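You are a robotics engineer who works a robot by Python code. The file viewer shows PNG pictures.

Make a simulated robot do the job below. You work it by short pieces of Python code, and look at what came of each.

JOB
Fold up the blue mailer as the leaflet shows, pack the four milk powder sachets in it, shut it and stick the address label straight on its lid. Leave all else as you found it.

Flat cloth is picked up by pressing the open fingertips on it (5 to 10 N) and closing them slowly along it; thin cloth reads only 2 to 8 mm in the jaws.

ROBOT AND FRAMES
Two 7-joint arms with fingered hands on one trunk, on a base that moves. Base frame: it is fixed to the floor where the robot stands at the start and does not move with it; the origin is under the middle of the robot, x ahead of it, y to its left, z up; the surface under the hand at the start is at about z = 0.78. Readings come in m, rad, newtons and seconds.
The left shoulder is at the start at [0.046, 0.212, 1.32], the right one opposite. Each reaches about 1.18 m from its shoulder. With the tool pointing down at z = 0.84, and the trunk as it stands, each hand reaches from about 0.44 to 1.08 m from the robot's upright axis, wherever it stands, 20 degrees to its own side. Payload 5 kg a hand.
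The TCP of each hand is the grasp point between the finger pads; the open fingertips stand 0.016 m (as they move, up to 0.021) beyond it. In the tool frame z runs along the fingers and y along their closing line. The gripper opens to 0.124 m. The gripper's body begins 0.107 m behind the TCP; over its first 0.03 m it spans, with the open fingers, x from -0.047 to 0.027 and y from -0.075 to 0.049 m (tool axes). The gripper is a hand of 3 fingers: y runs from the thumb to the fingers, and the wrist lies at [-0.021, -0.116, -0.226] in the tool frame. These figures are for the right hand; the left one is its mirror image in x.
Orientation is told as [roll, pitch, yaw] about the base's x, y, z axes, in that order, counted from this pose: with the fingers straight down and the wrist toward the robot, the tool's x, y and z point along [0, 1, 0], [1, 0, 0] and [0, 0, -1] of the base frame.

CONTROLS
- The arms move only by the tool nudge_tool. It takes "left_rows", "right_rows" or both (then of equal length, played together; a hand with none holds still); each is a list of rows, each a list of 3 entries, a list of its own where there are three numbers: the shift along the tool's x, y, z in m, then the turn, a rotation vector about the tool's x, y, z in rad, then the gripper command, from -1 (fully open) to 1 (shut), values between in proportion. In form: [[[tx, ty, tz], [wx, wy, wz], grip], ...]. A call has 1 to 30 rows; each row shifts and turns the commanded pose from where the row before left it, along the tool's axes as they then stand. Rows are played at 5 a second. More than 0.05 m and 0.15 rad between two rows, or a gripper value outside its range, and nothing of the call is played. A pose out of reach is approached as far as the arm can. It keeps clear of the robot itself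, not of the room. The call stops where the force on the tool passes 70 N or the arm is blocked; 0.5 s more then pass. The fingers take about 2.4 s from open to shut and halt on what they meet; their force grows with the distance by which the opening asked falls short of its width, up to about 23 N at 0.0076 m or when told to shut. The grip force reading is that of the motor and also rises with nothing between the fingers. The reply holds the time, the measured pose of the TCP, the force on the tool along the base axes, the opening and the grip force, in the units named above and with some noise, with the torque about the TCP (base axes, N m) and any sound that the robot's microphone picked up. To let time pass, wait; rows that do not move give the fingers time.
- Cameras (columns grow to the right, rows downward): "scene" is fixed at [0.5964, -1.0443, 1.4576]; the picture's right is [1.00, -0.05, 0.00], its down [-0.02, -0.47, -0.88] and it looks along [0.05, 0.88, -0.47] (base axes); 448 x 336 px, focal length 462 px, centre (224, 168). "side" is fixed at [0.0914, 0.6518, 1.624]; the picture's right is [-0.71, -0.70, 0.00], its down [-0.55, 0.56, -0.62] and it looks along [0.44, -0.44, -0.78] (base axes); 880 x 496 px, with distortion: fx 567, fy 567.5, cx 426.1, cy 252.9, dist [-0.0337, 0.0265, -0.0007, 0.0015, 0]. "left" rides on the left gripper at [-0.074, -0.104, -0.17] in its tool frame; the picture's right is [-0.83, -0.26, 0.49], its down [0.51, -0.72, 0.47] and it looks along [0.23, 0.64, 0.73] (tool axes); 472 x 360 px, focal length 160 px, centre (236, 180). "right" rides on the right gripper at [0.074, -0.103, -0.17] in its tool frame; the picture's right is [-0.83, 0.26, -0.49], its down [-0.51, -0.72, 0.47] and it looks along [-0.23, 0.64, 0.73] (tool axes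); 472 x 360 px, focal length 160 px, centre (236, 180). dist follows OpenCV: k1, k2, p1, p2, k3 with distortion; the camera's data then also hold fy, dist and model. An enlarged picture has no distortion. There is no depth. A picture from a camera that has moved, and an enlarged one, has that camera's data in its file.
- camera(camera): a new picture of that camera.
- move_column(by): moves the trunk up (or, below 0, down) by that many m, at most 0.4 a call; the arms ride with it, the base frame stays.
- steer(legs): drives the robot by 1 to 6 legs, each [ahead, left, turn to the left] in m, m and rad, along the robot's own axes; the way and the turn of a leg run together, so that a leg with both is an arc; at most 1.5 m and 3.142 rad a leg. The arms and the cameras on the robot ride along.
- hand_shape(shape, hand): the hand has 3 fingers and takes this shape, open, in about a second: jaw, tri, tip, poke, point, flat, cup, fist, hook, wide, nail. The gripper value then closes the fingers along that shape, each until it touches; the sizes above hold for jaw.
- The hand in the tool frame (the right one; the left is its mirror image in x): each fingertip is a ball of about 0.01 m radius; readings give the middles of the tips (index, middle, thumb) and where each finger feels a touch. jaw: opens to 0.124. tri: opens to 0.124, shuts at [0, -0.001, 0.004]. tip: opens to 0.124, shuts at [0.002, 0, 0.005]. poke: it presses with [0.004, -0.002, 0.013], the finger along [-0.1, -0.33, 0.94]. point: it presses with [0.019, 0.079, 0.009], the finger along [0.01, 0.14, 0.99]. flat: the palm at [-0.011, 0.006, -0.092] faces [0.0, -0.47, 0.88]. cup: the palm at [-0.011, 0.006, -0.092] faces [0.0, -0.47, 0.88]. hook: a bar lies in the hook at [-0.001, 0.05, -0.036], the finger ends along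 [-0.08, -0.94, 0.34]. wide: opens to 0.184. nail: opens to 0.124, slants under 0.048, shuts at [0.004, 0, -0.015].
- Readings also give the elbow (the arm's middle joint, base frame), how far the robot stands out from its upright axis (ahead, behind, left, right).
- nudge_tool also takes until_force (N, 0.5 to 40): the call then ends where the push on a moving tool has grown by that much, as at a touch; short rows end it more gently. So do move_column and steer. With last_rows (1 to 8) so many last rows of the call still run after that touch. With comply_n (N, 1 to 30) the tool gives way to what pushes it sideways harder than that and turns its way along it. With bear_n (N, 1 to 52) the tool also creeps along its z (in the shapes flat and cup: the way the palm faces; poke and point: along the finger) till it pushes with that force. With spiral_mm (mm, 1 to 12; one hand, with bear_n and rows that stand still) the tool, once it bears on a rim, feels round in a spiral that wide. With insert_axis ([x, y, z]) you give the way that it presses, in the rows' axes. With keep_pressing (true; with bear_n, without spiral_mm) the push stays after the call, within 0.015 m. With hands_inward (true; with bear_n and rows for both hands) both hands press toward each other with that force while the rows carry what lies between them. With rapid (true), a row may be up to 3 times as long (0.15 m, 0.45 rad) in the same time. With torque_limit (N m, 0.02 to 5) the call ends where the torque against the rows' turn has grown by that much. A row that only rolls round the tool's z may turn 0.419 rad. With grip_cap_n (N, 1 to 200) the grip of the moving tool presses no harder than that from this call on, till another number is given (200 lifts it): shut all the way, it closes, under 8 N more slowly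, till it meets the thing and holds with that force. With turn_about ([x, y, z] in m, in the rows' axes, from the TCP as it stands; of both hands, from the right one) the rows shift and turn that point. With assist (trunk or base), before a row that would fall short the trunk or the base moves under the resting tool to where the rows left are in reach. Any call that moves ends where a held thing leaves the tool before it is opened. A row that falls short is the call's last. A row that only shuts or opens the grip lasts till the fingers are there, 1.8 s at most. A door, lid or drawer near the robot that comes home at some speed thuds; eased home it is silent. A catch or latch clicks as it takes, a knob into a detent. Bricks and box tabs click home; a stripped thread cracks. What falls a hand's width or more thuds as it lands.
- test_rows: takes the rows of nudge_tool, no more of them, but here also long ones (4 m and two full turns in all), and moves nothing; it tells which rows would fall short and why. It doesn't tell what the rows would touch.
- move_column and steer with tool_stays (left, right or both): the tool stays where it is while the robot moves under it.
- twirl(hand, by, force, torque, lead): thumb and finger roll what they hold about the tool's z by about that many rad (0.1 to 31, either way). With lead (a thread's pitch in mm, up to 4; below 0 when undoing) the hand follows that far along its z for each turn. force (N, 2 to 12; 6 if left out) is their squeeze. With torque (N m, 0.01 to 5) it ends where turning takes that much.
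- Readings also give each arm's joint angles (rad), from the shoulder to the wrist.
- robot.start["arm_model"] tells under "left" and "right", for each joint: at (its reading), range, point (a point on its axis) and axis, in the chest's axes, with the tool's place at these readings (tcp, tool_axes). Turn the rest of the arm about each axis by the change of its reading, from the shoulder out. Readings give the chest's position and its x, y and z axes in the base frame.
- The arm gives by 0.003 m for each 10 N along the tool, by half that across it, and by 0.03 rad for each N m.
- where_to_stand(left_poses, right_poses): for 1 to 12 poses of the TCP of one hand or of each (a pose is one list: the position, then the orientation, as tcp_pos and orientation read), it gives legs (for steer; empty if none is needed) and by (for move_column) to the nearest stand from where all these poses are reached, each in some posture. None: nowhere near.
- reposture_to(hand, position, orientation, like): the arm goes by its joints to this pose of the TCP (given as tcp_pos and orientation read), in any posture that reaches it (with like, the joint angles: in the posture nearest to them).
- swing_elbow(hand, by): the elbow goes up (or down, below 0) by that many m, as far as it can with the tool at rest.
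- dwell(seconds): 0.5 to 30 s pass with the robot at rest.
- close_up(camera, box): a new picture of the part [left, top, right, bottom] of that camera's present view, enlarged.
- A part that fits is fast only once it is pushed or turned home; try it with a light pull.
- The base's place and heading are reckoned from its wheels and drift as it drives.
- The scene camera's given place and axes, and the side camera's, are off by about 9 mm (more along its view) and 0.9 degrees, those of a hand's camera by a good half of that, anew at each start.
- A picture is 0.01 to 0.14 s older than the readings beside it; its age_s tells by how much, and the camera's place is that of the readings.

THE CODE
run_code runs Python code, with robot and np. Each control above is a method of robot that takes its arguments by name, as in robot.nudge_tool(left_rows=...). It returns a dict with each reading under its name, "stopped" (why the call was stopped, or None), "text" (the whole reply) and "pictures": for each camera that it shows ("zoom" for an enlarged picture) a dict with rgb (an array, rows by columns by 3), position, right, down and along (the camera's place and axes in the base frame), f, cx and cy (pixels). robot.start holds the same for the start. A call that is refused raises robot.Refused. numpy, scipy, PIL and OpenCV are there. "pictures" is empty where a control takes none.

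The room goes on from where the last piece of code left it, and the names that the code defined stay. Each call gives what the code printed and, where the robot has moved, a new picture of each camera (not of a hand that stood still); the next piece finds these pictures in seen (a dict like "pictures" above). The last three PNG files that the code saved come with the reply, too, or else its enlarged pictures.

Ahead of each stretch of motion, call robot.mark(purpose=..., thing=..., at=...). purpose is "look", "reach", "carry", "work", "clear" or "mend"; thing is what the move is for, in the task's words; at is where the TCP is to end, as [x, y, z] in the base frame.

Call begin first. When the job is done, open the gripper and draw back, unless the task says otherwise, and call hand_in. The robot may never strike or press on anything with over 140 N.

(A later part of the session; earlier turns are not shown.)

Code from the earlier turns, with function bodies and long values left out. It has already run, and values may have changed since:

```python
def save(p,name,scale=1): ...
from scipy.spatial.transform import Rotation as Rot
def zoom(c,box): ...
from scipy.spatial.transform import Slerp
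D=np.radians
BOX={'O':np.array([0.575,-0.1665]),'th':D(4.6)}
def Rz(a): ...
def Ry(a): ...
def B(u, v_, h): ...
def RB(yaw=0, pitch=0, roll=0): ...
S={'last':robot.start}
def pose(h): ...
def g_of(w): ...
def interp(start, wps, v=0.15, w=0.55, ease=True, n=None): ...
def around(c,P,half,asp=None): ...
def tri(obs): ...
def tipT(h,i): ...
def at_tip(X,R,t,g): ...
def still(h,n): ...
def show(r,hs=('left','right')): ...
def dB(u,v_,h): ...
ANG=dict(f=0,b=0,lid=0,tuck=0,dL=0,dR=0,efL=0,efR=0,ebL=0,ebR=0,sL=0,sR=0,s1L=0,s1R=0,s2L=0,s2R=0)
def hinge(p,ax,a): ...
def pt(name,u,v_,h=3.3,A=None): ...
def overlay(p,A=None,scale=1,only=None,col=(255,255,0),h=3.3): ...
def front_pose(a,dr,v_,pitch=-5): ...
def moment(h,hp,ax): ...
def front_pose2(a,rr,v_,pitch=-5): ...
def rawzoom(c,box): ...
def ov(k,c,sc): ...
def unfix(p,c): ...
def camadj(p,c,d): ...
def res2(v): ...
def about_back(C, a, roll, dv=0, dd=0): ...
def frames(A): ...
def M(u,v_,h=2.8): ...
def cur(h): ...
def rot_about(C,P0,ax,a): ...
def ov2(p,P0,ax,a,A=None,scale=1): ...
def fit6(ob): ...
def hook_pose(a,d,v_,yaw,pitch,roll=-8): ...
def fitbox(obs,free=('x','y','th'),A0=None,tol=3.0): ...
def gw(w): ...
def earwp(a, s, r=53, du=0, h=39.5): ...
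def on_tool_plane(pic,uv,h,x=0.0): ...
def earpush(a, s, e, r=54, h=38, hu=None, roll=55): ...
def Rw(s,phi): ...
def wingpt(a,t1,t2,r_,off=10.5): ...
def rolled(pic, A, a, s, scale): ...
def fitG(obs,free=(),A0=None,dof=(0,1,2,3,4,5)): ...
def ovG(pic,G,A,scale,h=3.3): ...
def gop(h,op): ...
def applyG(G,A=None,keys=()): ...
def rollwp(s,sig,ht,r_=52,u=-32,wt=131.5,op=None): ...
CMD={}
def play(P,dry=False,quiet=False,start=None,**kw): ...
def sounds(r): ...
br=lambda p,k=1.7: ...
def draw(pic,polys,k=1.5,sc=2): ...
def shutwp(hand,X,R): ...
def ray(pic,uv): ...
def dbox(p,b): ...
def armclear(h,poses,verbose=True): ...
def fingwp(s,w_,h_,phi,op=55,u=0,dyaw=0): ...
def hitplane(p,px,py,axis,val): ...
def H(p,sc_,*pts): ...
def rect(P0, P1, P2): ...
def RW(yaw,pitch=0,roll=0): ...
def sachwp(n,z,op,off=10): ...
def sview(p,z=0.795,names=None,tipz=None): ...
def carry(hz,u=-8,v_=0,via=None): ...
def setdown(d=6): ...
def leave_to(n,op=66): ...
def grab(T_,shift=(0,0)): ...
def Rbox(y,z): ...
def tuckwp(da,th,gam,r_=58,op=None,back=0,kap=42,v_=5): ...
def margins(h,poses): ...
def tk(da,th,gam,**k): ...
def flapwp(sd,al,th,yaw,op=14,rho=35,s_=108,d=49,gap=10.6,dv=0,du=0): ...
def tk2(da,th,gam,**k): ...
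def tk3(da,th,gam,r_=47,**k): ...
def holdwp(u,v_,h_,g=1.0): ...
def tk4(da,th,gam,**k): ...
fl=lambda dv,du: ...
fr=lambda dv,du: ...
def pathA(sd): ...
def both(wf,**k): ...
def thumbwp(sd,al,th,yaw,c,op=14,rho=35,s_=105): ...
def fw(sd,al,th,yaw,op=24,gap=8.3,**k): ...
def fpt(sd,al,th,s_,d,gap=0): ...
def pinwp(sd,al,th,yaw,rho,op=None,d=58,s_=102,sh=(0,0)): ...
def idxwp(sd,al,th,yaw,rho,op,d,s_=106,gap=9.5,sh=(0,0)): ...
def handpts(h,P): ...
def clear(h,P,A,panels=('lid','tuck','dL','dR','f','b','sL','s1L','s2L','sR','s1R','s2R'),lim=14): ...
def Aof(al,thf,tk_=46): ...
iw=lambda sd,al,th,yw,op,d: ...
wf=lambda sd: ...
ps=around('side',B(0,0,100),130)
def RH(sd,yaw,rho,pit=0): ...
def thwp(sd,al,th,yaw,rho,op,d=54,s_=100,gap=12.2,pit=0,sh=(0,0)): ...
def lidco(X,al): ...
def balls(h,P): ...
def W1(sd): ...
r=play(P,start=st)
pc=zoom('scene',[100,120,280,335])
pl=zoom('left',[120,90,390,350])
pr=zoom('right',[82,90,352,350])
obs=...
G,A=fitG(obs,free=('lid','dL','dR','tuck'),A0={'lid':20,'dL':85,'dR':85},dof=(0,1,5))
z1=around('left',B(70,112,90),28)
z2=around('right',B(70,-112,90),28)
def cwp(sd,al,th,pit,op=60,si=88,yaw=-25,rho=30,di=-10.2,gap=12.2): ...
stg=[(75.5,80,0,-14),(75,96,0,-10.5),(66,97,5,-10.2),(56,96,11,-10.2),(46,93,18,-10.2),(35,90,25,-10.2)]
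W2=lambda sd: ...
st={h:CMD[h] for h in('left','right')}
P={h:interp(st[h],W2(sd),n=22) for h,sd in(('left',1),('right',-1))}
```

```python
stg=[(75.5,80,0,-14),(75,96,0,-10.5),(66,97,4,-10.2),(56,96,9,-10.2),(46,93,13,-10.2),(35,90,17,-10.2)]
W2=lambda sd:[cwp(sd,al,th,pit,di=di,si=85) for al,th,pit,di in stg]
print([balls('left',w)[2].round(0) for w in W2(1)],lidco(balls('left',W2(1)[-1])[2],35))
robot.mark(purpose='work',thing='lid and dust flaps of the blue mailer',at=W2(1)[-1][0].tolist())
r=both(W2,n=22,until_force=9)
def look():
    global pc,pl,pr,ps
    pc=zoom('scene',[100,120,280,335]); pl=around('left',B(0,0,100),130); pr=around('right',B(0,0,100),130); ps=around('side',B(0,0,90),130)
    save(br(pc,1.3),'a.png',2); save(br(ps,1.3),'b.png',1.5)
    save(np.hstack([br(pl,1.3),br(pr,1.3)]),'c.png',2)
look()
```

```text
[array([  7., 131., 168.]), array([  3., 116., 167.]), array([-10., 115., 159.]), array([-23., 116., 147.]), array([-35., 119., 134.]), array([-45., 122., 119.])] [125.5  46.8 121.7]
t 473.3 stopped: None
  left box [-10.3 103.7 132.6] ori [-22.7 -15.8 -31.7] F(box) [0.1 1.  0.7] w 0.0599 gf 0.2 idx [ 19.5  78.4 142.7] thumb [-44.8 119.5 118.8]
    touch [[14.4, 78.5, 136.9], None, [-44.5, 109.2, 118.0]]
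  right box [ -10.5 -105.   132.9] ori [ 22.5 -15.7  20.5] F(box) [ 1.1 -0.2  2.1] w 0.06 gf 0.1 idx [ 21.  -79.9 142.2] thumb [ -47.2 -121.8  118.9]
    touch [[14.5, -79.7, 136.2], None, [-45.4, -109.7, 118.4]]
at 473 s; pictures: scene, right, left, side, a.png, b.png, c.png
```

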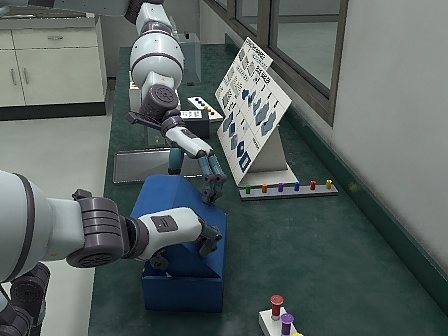

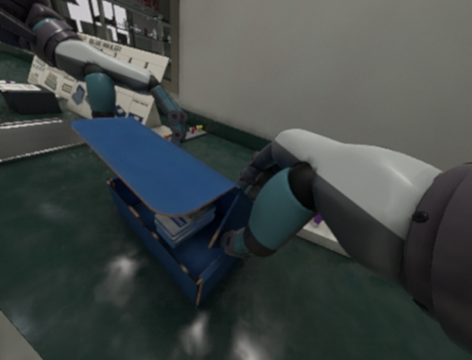

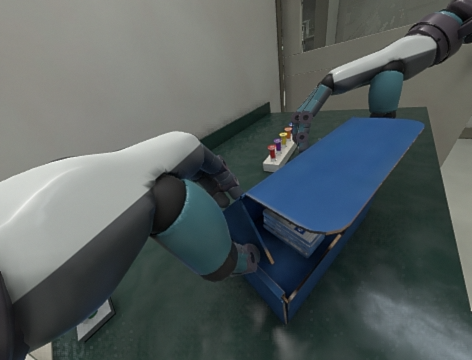

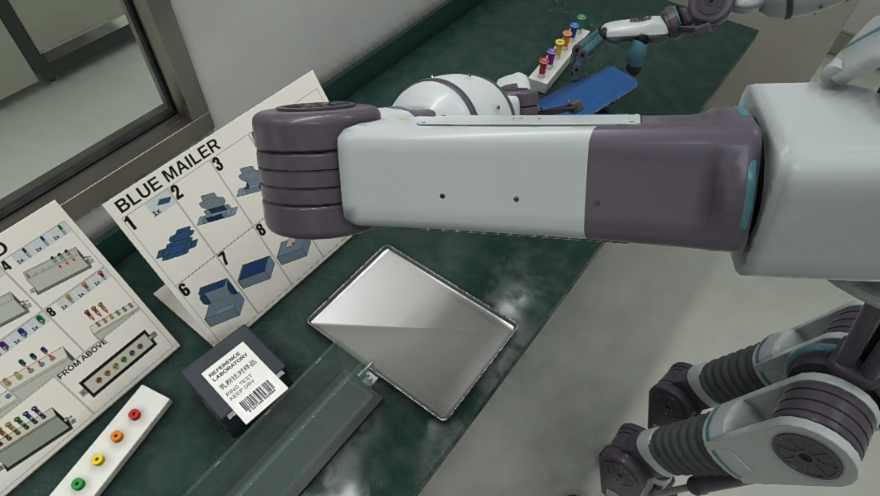

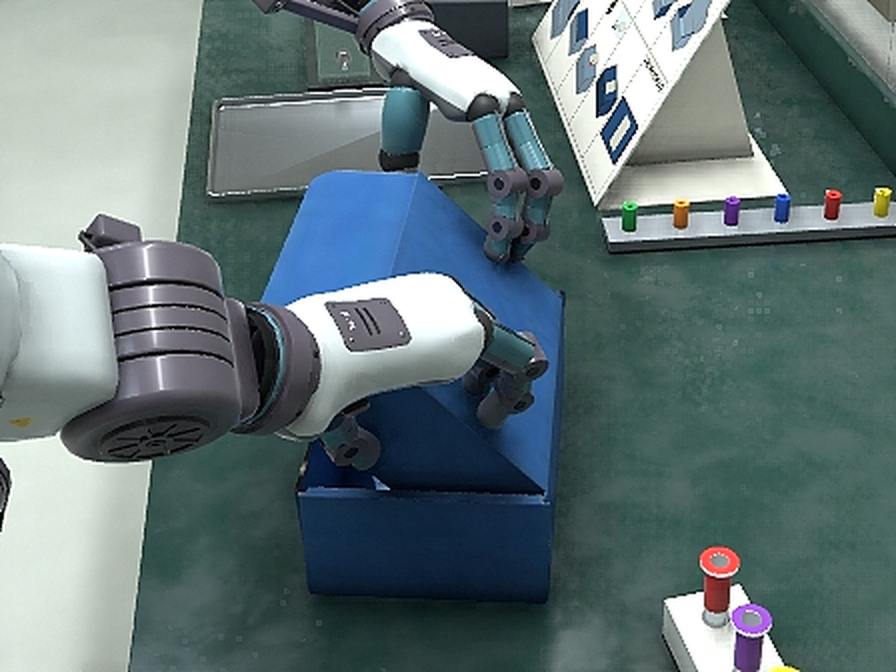

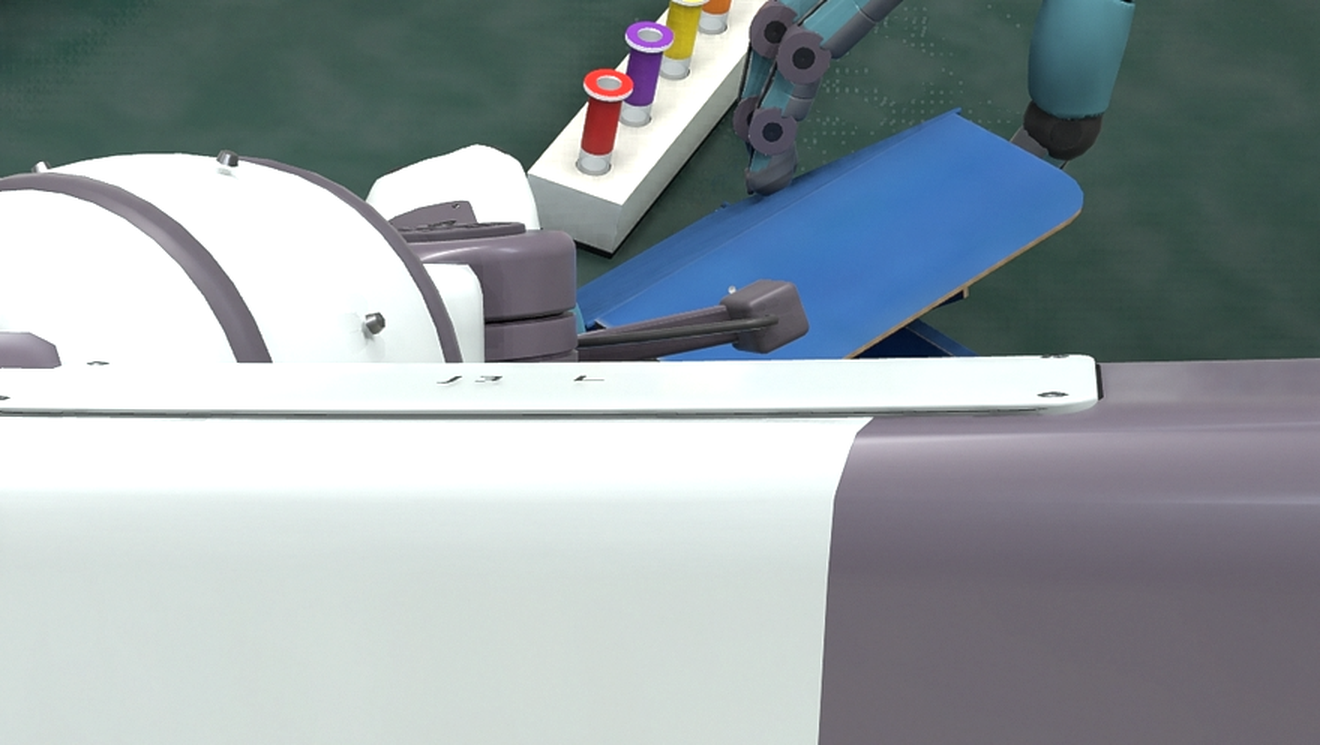

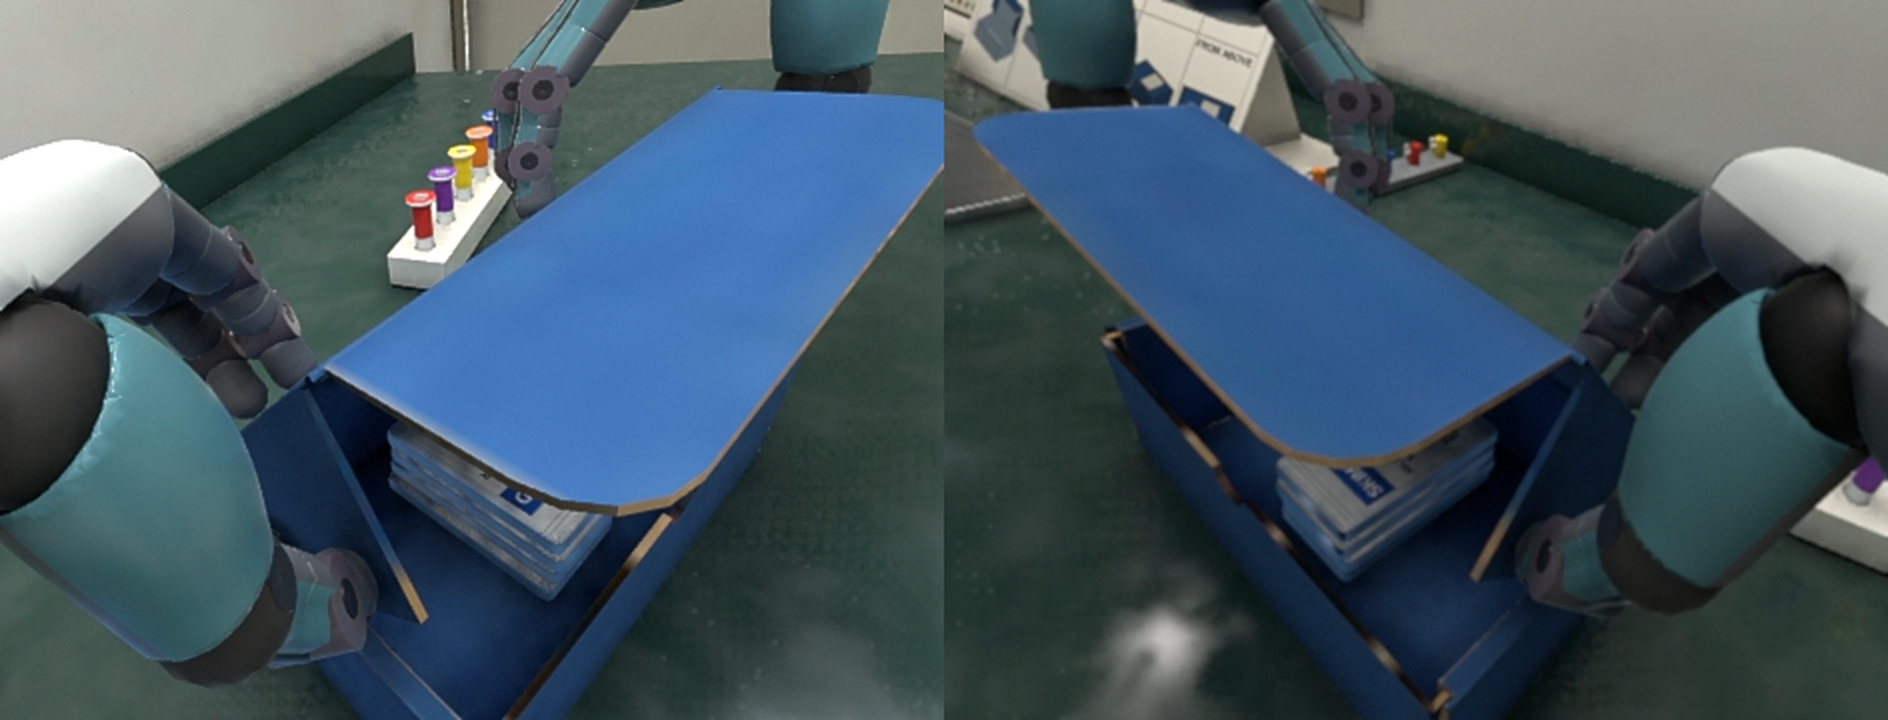

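```python
obs=[(pc,2,'lid',M(305,109,0.5),(417,173)),(pc,2,'floor',M(77,-120,0),(547,603)),(pc,2,'floor',M(-77,-120,0),(310,592)),(pc,2,'b',M(157,-117,0.5),(553,494)),(pc,2,'b',M(157,117,0.5),(564,292)),
(pl,2,'dL',M(274,181,1.6),(422,621)),(pr,2,'dR',M(274,-181,1.6),(1475-944,578)),
(pl,2,'lid',M(305,109,0.5),(312,376)),(pr,2,'lid',M(305,-109,0.5),(1582-944,358)),(pl,2,'lid',M(305,-109,0),(718,88)),(pr,2,'lid',M(305,109,0),(1196-944,107)),
(pr,2,'f',M(-156,-117,1.6),(1437-944,706)),(pr,2,'f',M(-156,117,1.6),(1104-944,338)),
(pl,2,'tuck',M(380,87,1.6),(712,470)),(pr,2,'tuck',M(380,-87,1.6),(1258-944,432)),(ps,1.5,'lid',M(305,-109,0.5),(958,108))]
G,A=fitG(obs,free=('b','lid','dL','dR','tuck'),A0={'lid':55,'dL':90,'dR':90,'tuck':43},dof=(0,1,5))
print('alpha',180-A['b']-A['lid'])
save(ovG(pc,G,A,2),'a.png'); save(np.hstack([ovG(pl,G,A,2),ovG(pr,G,A,2)]),'c.png')
```

```text
pose [-9.  -0.3  0.   0.   0.   0.5] {'b': 90.3, 'lid': 45.3, 'dL': 89.4, 'dR': 92.4, 'tuck': 38.8} rms 1.24 max 3.0 3
alpha 44.37216001770733
at 473 s; pictures: a.png, c.png
```

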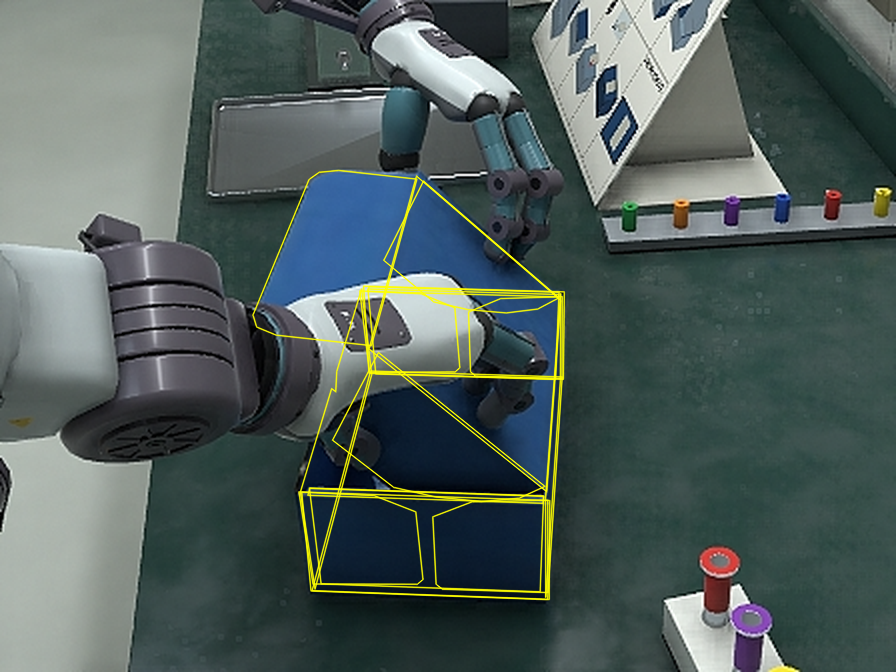

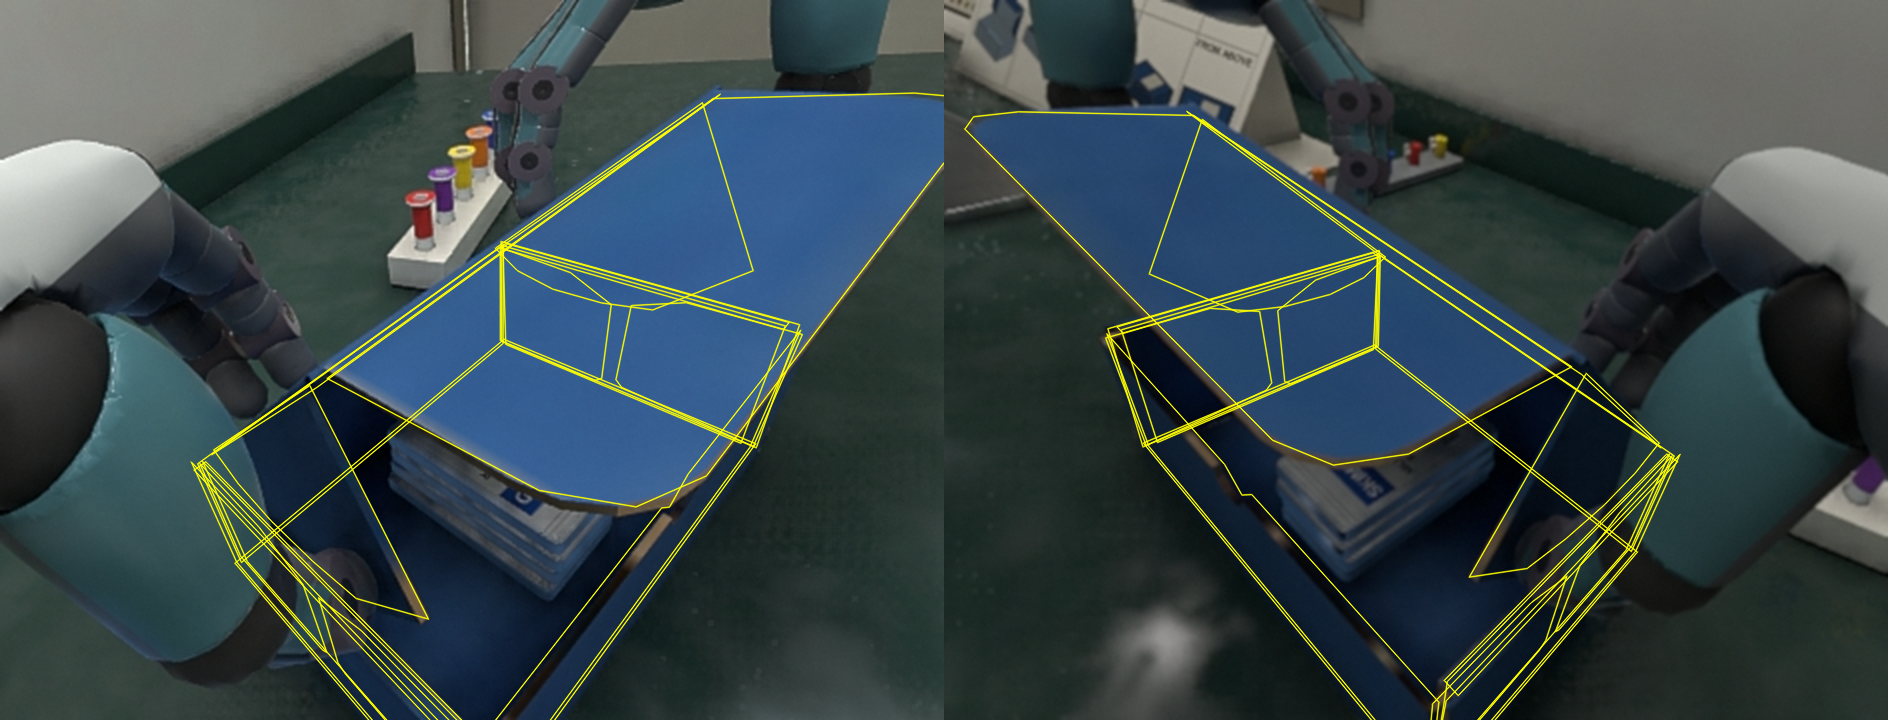

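```python
applyG(G,A,('b',)); H0=np.array([76.4,0,85.]); ANG['tuck']=39
show(S['last'])
def tpt(al,th,r_,v_,gap=12.2):
    l=np.array([-np.cos(D(al)),0,np.sin(D(al))]); t=np.array([-np.cos(D(th-al)),0,-np.sin(D(th-al))]); n=np.array([-np.sin(D(th-al)),0,np.cos(D(th-al))])
    return H0+148.7*l+r_*t+gap*n+np.array([0,v_,0])
def thumbat(h,X,R,op): return (B(*X)-R@np.array([0,-(op/2+11.4),3.5])/1000,R,g_of(op/1000))
def idxat(h,X,R,op): return (B(*X)-R@np.array([-8.5 if h=='left' else 8.5,op/2+9.4,4.8])/1000,R,g_of(op/1000))
def lpt(al,s_,v_,gap=10.2): return H0+s_*np.array([-np.cos(D(al)),0,np.sin(D(al))])+gap*np.array([np.sin(D(al)),0,np.cos(D(al))])+np.array([0,v_,0])
YW,RO,VT=-18,5,20
def twp(al,th,r_,pit,op,gap=12.2): return thumbat('left',tpt(al,th,r_,VT,gap),RH(1,YW,RO,pit),op)
print([lidco(balls(h,CMD[h])[0],44) for h in CMD])
# lower the lid, both hands
def Wd(sd):
    h='left' if sd>0 else 'right'
    return [idxat(h,lpt(34,76,sd*83),RH(sd,-25,30,16),60),idxat(h,lpt(25,77,sd*86),RH(sd,-25,30,14),60)]
WLa=[thumbat('left',(-52,132,150),RH(1,-25,28,10),76),thumbat('left',(-68,130,215),RH(1,-23,22,5),100),thumbat('left',(-80,85,238),RH(1,-20,12,2),116),thumbat('left',(-84,VT,234),RH(1,YW,RO,0),120)]
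RBK=RB(84,-20,0); RBK=Rz(BOX['th'])@Ry(D(17))@Rz(-BOX['th'])@RBK
print('RBK z',(Rz(-BOX['th'])@RBK[:,2]).round(2),'y',(Rz(-BOX['th'])@RBK[:,1]).round(2))
def sl(Ra,Rb,t): return Slerp([0,1],Rot.from_matrix([Ra,Rb]))(t).as_matrix()
Rs=Wd(-1)[-1][1]
WRa=[idxat('right',(52,-88,152),sl(Rs,RBK,0.15),60),idxat('right',(112,-55,145),sl(Rs,RBK,0.55),60),idxat('right',(112,5,112),sl(Rs,RBK,0.92),60),idxat('right',(97,40,74),RBK,60)]
for h,sd,Wx in(('left',1,WLa),('right',-1,WRa)):
    Pa=interp(CMD[h],Wd(sd),n=6); Pb=interp(Pa[-1],Wx,n=17)
    print(h,[b.round(0) for b in balls(h,Pa[-1])],clear(h,Pa[-1],Aof(25,89,39),lim=10))
    margins(h,Pa[2::3]+Pb[1::3]+[Pb[-1]])
    for i,w in enumerate(Pb):
        al=min(52,25+6*(i+1)); c=clear(h,w,Aof(al,89,39),lim=8)
        if c: print(i,al,c)
    print([b.round(0) for b in balls(h,Pb[-1])])
    if h=='left':
        T_=[(40,42,60,0,120),(30,50,59,0,120),(27,60,57,1,120),(28,72,55,4,118),(32,88,52,12,104),(35,106,49,22,84),(24,105,46,24,70)]
        Wt=[twp(*x) for x in T_]
        margins(h,Pa[2::3]+Pb[1::3]+[Pb[-1]]+Wt)
        for x,w in zip(T_,Wt): print(x,[b.round(0) for b in balls(h,w)],clear(h,w,Aof(x[0],89,x[1]),lim=12))
```

```text
t 473.3 stopped: None
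  left box [ -0.5 104.  132.6] ori [-22.7 -15.8 -31.7] F(box) [0.1 1.  0.7] w 0.0599 gf 0.2 idx [ 29.1  78.4 142.7] thumb [-34.8 120.  118.8]
    touch [[24.0, 78.6, 136.9], None, [-34.6, 109.8, 118.0]]
  right box [  -2.4 -104.7  132.9] ori [ 22.5 -15.7  20.5] F(box) [ 1.1 -0.2  2.1] w 0.06 gf 0.1 idx [ 29.3 -79.9 142.2] thumb [ -39.2 -121.2  118.9]
    touch [[22.8, -79.6, 136.2], None, [-37.4, -109.1, 118.4]]
[array([ 73.7,  -8.1, -80.3]), array([72.7, -9.1, 80.3])]
RBK z [-0.24  0.34 -0.91] y [0.19 0.93 0.3 ]
left [array([ 11.,  86., 127.]), array([ 23., 105., 117.]), array([-56., 127., 107.])] {'index-lid': -1, 'middle-lid': -5, 'middle-dL': -2, 'thumb-dL': 4, 'thumb-s1L': 9}
   [-11. 108. 127.] q [ 1.58  0.6  -2.02  1.99  0.05 -0.53  1.89] min margin 0.53 3 err 0.0001 elbow [0.42 0.46 1.27] wrist [0.48 0.07 1.07]
   [-20. 111. 119.] q [ 1.58  0.61 -2.04  1.99  0.07 -0.51  1.89] min margin 0.53 3 err 0.0002 elbow [0.42 0.46 1.27] wrist [0.48 0.07 1.07]
   [-14. 112. 134.] q [ 1.64  0.59 -2.06  1.99  0.14 -0.51  1.88] min margin 0.5 2 err 0.0 elbow [0.43 0.45 1.29] wrist [0.49 0.07 1.08]
   [ -8. 112. 176.] q [ 1.79  0.56 -2.13  2.02  0.32 -0.52  1.87] min margin 0.44 2 err 0.0 elbow [0.44 0.44 1.35] wrist [0.5  0.06 1.14]
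   [-11. 108. 218.] q [ 1.93  0.51 -2.17  2.07  0.49 -0.57  1.86] min margin 0.39 2 err 0.0 elbow [0.45 0.42 1.42] wrist [0.49 0.04 1.19]
   [-14.  76. 242.] q [ 2.04  0.36 -2.18  2.08  0.66 -0.72  1.88] min margin 0.38 2 err 0.0002 elbow [0.47 0.35 1.47] wrist [ 0.48 -0.02  1.23]
   [-16.  31. 243.] q [ 2.08  0.2  -2.16  2.02  0.79 -0.83  1.89] min margin 0.4 2 err 0.0001 elbow [0.48 0.28 1.49] wrist [ 0.46 -0.09  1.24]
   [-16.  -2. 237.] q [ 2.08  0.09 -2.15  1.96  0.87 -0.89  1.88] min margin 0.41 2 err 0.0 elbow [0.48 0.23 1.49] wrist [ 0.46 -0.14  1.24]
   [-16.  -2. 237.] q [ 2.08  0.09 -2.15  1.96  0.87 -0.89  1.88] min margin 0.41 2 err 0.0 elbow [0.48 0.23 1.49] wrist [ 0.46 -0.14  1.24]
0 31 {'index-lid': -4, 'middle-lid': -6, 'middle-dL': -3, 'thumb-dL': 5}
1 37 {'index-lid': 0, 'middle-lid': -1, 'middle-dL': 2, 'thumb-dL': 6}
2 43 {'index-lid': 5, 'middle-lid': 6, 'thumb-dL': 7}
9 52 {'thumb-tuck': 4}
10 52 {'thumb-tuck': 5}
11 52 {'thumb-tuck': 7}
12 52 {'thumb-tuck': 7}
13 52 {'thumb-tuck': 7}
14 52 {'thumb-tuck': 5}
15 52 {'thumb-tuck': 3}
16 52 {'thumb-tuck': 2}
[array([ 47., -32., 233.]), array([ 55.,  -9., 231.]), array([-84.,  20., 234.])]
   [-11. 108. 127.] q [ 1.58  0.6  -2.02  1.99  0.05 -0.53  1.89] min margin 0.53 3 err 0.0001 elbow [0.42 0.46 1.27] wrist [0.48 0.07 1.07]
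   [-20. 111. 119.] q [ 1.58  0.61 -2.04  1.99  0.07 -0.51  1.89] min margin 0.53 3 err 0.0002 elbow [0.42 0.46 1.27] wrist [0.48 0.07 1.07]
   [-14. 112. 134.] q [ 1.64  0.59 -2.06  1.99  0.14 -0.51  1.88] min margin 0.5 2 err 0.0 elbow [0.43 0.45 1.29] wrist [0.49 0.07 1.08]
   [ -8. 112. 176.] q [ 1.79  0.56 -2.13  2.02  0.32 -0.52  1.87] min margin 0.44 2 err 0.0 elbow [0.44 0.44 1.35] wrist [0.5  0.06 1.14]
   [-11. 108. 218.] q [ 1.93  0.51 -2.17  2.07  0.49 -0.57  1.86] min margin 0.39 2 err 0.0 elbow [0.45 0.42 1.42] wrist [0.49 0.04 1.19]
   [-14.  76. 242.] q [ 2.04  0.36 -2.18  2.08  0.66 -0.72  1.88] min margin 0.38 2 err 0.0002 elbow [0.47 0.35 1.47] wrist [ 0.48 -0.02  1.23]
   [-16.  31. 243.] q [ 2.08  0.2  -2.16  2.02  0.79 -0.83  1.89] min margin 0.4 2 err 0.0001 elbow [0.48 0.28 1.49] wrist [ 0.46 -0.09  1.24]
   [-16.  -2. 237.] q [ 2.08  0.09 -2.15  1.96  0.87 -0.89  1.88] min margin 0.41 2 err 0.0 elbow [0.48 0.23 1.49] wrist [ 0.46 -0.14  1.24]
   [-16.  -2. 237.] q [ 2.08  0.09 -2.15  1.96  0.87 -0.89  1.88] min margin 0.41 2 err 0.0 elbow [0.48 0.23 1.49] wrist [ 0.46 -0.14  1.24]
   [-30.  -2. 194.] q [ 2.01  0.08 -2.18  1.96  0.77 -0.91  1.94] min margin 0.38 2 err 0.0 elbow [0.49 0.22 1.46] wrist [ 0.44 -0.14  1.2 ]
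   [-44.  -2. 154.] q [ 1.94  0.06 -2.21  1.96  0.68 -0.94  1.99] min margin 0.35 2 err 0.0 elbow [0.5  0.21 1.43] wrist [ 0.43 -0.13  1.16]
   [-43.  -2. 136.] q [ 1.91  0.05 -2.23  1.94  0.63 -0.95  2.01] min margin 0.34 2 err 0.0 elbow [0.5  0.21 1.41] wrist [ 0.43 -0.13  1.14]
   [-36.  -1. 134.] q [ 1.9   0.05 -2.23  1.94  0.56 -0.99  2.04] min margin 0.33 2 err 0.0 elbow [0.5  0.21 1.4 ] wrist [ 0.42 -0.13  1.13]
   [-31.   1. 143.] q [ 1.89  0.04 -2.25  1.98  0.42 -1.12  2.11] min margin 0.32 2 err 0.0 elbow [0.5 0.2 1.4] wrist [ 0.4  -0.13  1.12]
   [-27.   4. 150.] q [ 1.86  0.01 -2.29  2.02  0.25 -1.3   2.17] min margin 0.28 2 err 0.0001 elbow [0.5  0.19 1.39] wrist [ 0.37 -0.12  1.1 ]
   [-40.   6. 123.] q [ 1.81 -0.01 -2.33  2.01  0.18 -1.36  2.2 ] min margin 0.24 2 err 0.0 elbow [0.5  0.18 1.36] wrist [ 0.35 -0.12  1.07]
(40, 42, 60, 0, 120) [array([ 33., -32., 190.]), array([ 41.,  -9., 188.]), array([-98.,  20., 191.])] {'thumb-tuck': -1}
(30, 50, 59, 0, 120) [array([ 19., -32., 150.]), array([ 27.,  -9., 148.]), array([-112.,   20.,  151.])] {'thumb-tuck': -1}
(27, 60, 57, 1, 120) [array([ 21., -32., 133.]), array([ 29.,  -9., 131.]), array([-111.,   20.,  132.])] {'index-lid': 6, 'middle-lid': 8, 'thumb-tuck': -1}
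(28, 72, 55, 4, 118) [array([ 26., -31., 134.]), array([ 34.,  -8., 132.]), array([-103.,   20.,  125.])] {'index-lid': 8, 'middle-lid': 10, 'thumb-tuck': -1}
(32, 88, 52, 12, 104) [array([ 25., -27., 151.]), array([ 33.,  -4., 150.]), array([-89.,  20., 128.])] {'thumb-tuck': -1}
(35, 106, 49, 22, 84) [array([ 17., -21., 164.]), array([ 26.,   2., 165.]), array([-73.,  20., 128.])] {'thumb-tuck': -1}
(24, 105, 46, 24, 70) [array([ -2., -16., 135.]), array([  6.,   7., 137.]), array([-79.,  20., 102.])] {'index-lid': 3, 'middle-lid': 7, 'thumb-tuck': -1, 'thumb-f': 7}
right [array([ 11., -86., 127.]), array([  23., -105.,  117.]), array([ -56., -127.,  107.])] {'index-lid': -1, 'middle-lid': -5, 'middle-dR': -2, 'thumb-dR': 4, 'thumb-s1R': 9}
   [ -11. -109.  127.] q [ 0.88  1.42 -1.27  1.96  1.97 -0.17 -0.36] min margin 0.55 3 err 0.0 elbow [ 0.1  -0.68  1.29] wrist [ 0.43 -0.49  1.07]
   [ -20. -111.  119.] q [ 0.87  1.42 -1.28  1.96  1.98 -0.18 -0.36] min margin 0.56 3 err 0.0002 elbow [ 0.09 -0.68  1.29] wrist [ 0.43 -0.49  1.07]
   [  -1. -116.  133.] q [ 0.86  1.4  -1.2   1.91  2.12 -0.28 -0.51] min margin 0.61 3 err 0.0001 elbow [ 0.1  -0.68  1.28] wrist [ 0.45 -0.5   1.08]
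   [  49. -113.  143.] q [ 0.89  1.28 -1.11  1.72  2.24 -0.55 -0.74] min margin 0.62 4 err 0.0 elbow [ 0.14 -0.66  1.24] wrist [ 0.53 -0.52  1.09]
   [ 93. -96. 137.] q [ 0.96  1.12 -1.07  1.51  2.25 -0.81 -0.92] min margin 0.61 4 err 0.0001 elbow [ 0.2  -0.63  1.2 ] wrist [ 0.61 -0.51  1.08]
   [108. -67. 123.] q [ 1.01  0.99 -1.07  1.37  2.24 -1.01 -1.07] min margin 0.62 4 err 0.0 elbow [ 0.24 -0.59  1.18] wrist [ 0.66 -0.49  1.07]
   [109. -26.  95.] q [ 1.04  0.86 -1.09  1.26  2.21 -1.13 -1.2 ] min margin 0.65 4 err 0.0 elbow [ 0.28 -0.55  1.15] wrist [ 0.7  -0.45  1.04]
   [99.  1. 64.] q [ 1.03  0.82 -1.11  1.24  2.19 -1.13 -1.25] min margin 0.67 4 err 0.0 elbow [ 0.29 -0.54  1.14] wrist [ 0.7  -0.42  1.01]
   [99.  1. 64.] q [ 1.03  0.82 -1.11  1.24  2.19 -1.13 -1.25] min margin 0.67 4 err 0.0 elbow [ 0.29 -0.54  1.14] wrist [ 0.7  -0.42  1.01]
0 31 {'index-lid': -3, 'middle-lid': -5, 'middle-dR': -2, 'thumb-dR': 6}
1 37 {'index-lid': 4, 'middle-lid': 4, 'middle-dR': 7}
14 52 {'thumb-b': 6}
15 52 {'thumb-lid': 7, 'thumb-b': 3}
16 52 {'thumb-lid': 6, 'thumb-b': 1}
[array([97., 40., 74.]), array([120.,  38.,  67.]), array([ 90., -37.,  49.])]
at 473 s; pictures: none, as the robot has not moved
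```

```python
def Wd(sd):
    h='left' if sd>0 else 'right'
    return [idxat(h,lpt(34,76,sd*82,11.5),RH(sd,-25,30,16),60),idxat(h,lpt(25,78,sd*84,13),RH(sd,-25,30,14),60)]
WLa=[thumbat('left',(-52,133,152),RH(1,-25,28,10),76),thumbat('left',(-68,131,218),RH(1,-23,22,5),100),thumbat('left',(-80,85,242),RH(1,-20,12,2),116),thumbat('left',(-84,VT,238),RH(1,YW,RO,0),120)]
RBK=Rz(BOX['th'])@Ry(D(17))@Rz(-BOX['th'])@RB(90.5,-20,0)
WRa=[idxat('right',(52,-88,154),sl(Rs,RBK,0.15),60),idxat('right',(112,-55,148),sl(Rs,RBK,0.55),60),idxat('right',(112,5,114),sl(Rs,RBK,0.92),60),idxat('right',(96,44,74),RBK,60)]
print([b.round(0) for b in balls('right',WRa[-1])],clear('right',WRa[-1],Aof(50,89,39),lim=12))
st={h:CMD[h] for h in('left','right')}
Pa={h:interp(st[h],Wd(sd),n=6) for h,sd in(('left',1),('right',-1))}
robot.mark(purpose='work',thing='lid of the blue mailer',at=Pa['left'][-1][0].tolist())
r=play(Pa,start=st,until_force=10)
if not r['stopped']:
    st={h:CMD[h] for h in('left','right')}
    Pb={h:interp(st[h],Wx,n=16) for h,Wx in(('left',WLa),('right',WRa))}
    robot.mark(purpose='reach',thing='tuck and back wall of the blue mailer',at=Pb['left'][-1][0].tolist())
    r=play(Pb,start=st)
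look()
```

```text
[array([96., 44., 74.]), array([119.,  45.,  67.]), array([ 97., -32.,  46.])] {'index-lid': 11, 'index-b': 9, 'thumb-b': 8}
t 475.0 stopped: None
  left box [-20.2 108.5 124.2] ori [-24.1 -13.2 -30.9] F(box) [ 1.4 -0.2  3.5] w 0.0608 gf 0.0 idx [ 10.5  82.9 132.3] thumb [-56.4 123.6 111.1]
    touch [None, [24.6, 100.9, 111.0], None]
  right box [ -19.2 -109.6  122.1] ori [ 24.  -12.8  20.6] F(box) [ 0.4 -0.1  2.8] w 0.0602 gf 0.0 idx [ 11.2 -84.8 128.6] thumb [ -56.6 -126.4  110.1]
    touch [None, [25.8, -102.8, 108.6], None]
t 478.9 stopped: None
  left box [-17.2  -2.7 241.5] ori [ -4.9  -0.3 -23. ] F(box) [-0.  -0.9  0.6] w 0.1149 gf 0.1 idx [ 46.  -33.5 238.2] thumb [-85.3  18.4 238.1]
  right box [100.8   5.9  61.8] ori [ 18.2 -19.1  78.9] F(box) [-0.1  0.4 -0.3] w 0.0603 gf 0.1 idx [95.9 44.2 71.5] thumb [ 95.8 -33.2  45.4]
at 479 s; pictures: scene, right, left, side, a.png, b.png, c.png
```

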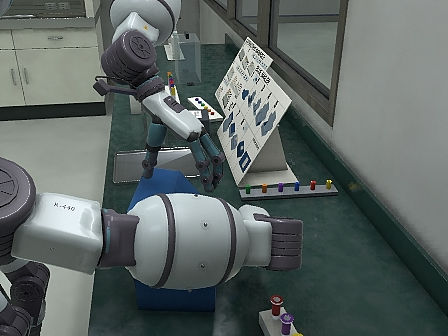

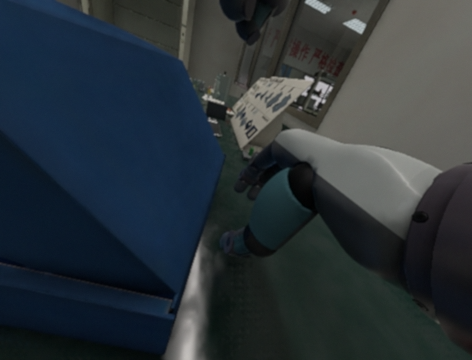

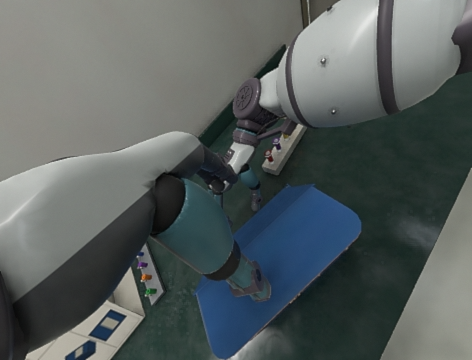

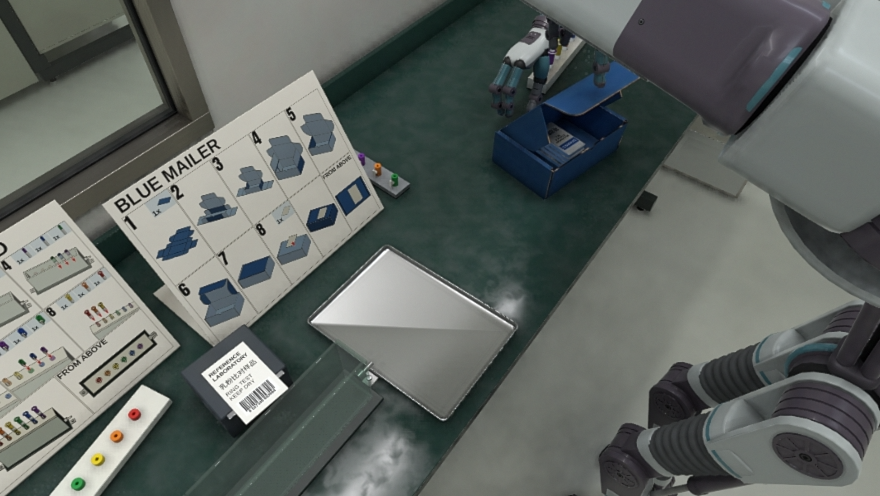

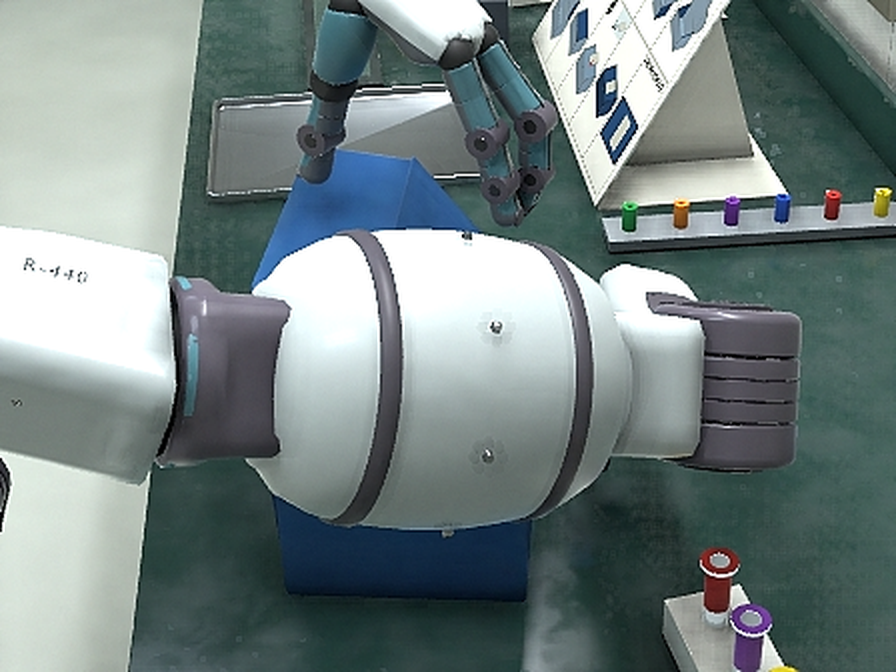

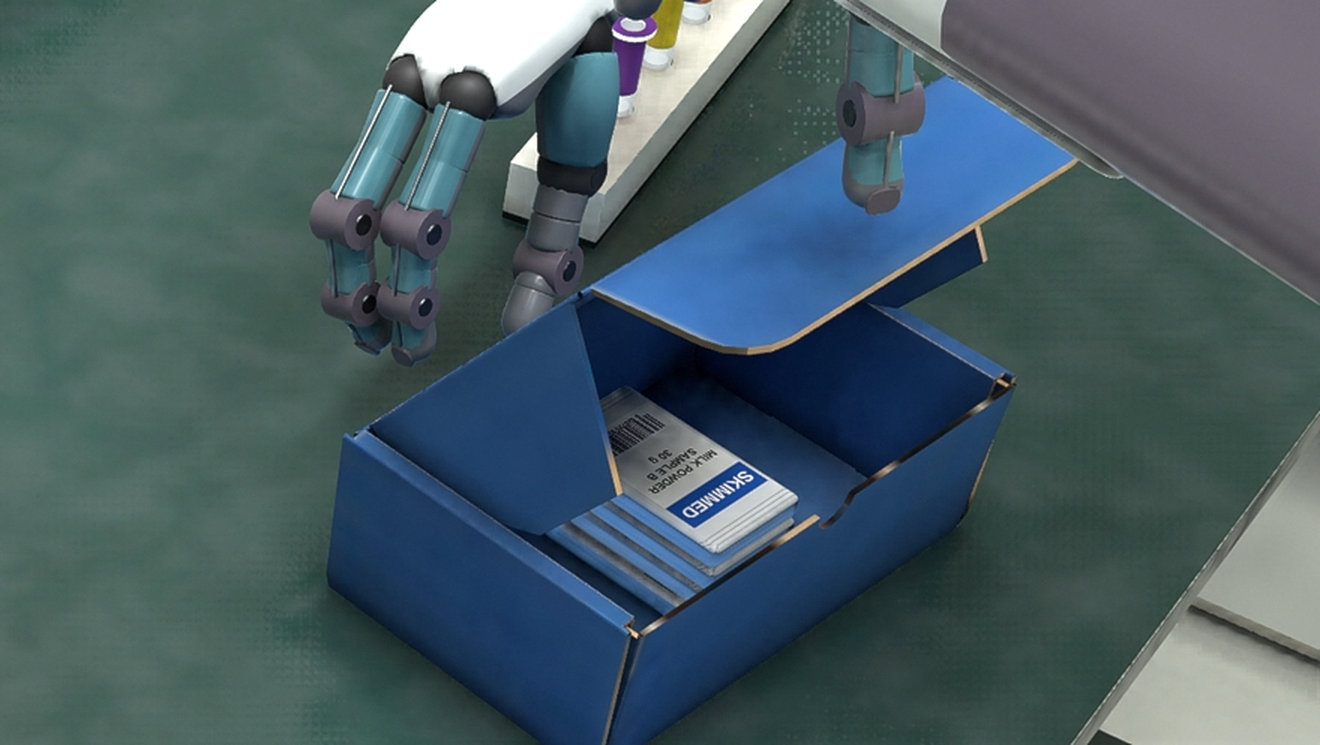

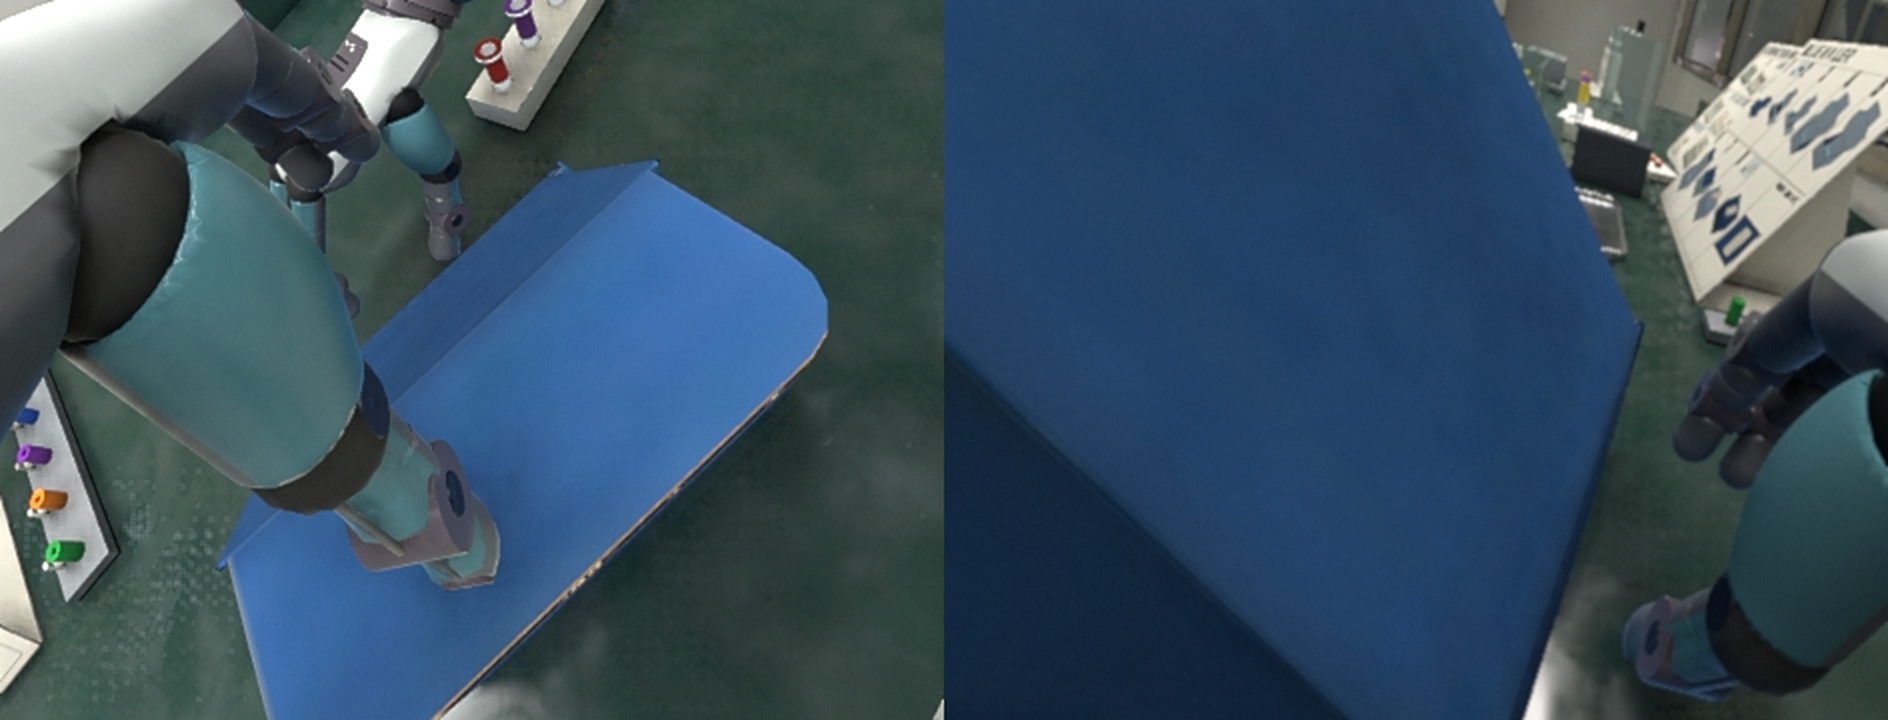

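```python
obs=[(pc,2,'lid',M(305,109,0.5),(416,158)),(pc,2,'floor',M(77,-120,0),(526,601)),(pc,2,'floor',M(-77,-120,0),(287,593)),
(ps,1.5,'lid',M(305,109,0.5),(581,292)),(ps,1.5,'dL',M(274,181,1.6),(619,494)),(ps,1.5,'dR',M(274,-181,1.6),(985,261)),(ps,1.5,'f',M(-156,117,1.6),(639,636)),(ps,1.5,'f',M(-156,-117,1.6),(1015,382)),(ps,1.5,'floor',M(77,120,0),(328,582)),
(ps,1.5,'tuck',M(380,87,1.6),(795,338)),(ps,1.5,'b',M(157,117,0.5),(356,433)),
(pl,2,'lid',M(305,109,0.5),(220,568)),(pl,2,'lid',M(305,-109,0.5),(657,162)),(pl,2,'tuck',M(380,-87,1.6),(826,338)),(pl,2,'b',M(157,-117,0.5),(560,163)),(pr,2,'b',M(157,117,0.5),(1641-944,323))]
G,A=fitG(obs,free=('b','f','lid','dL','dR','tuck'),A0={'lid':45,'dL':88,'dR':88,'tuck':39},dof=(0,1,5))
print('alpha',180-A['b']-A['lid'])
save(ovG(ps,G,A,1.5),'a.png'); save(np.hstack([ovG(pl,G,A,2),ovG(pr,G,A,2)]),'c.png')
```

```text
pose [-15.4  -0.6   0.    0.    0.    0.4] {'b': 91.0, 'f': 87.3, 'lid': 37.0, 'dL': 87.6, 'dR': 88.6, 'tuck': 41.9} rms 1.05 max 3.2 9
alpha 52.07956527378837
at 479 s; pictures: a.png, c.png
```

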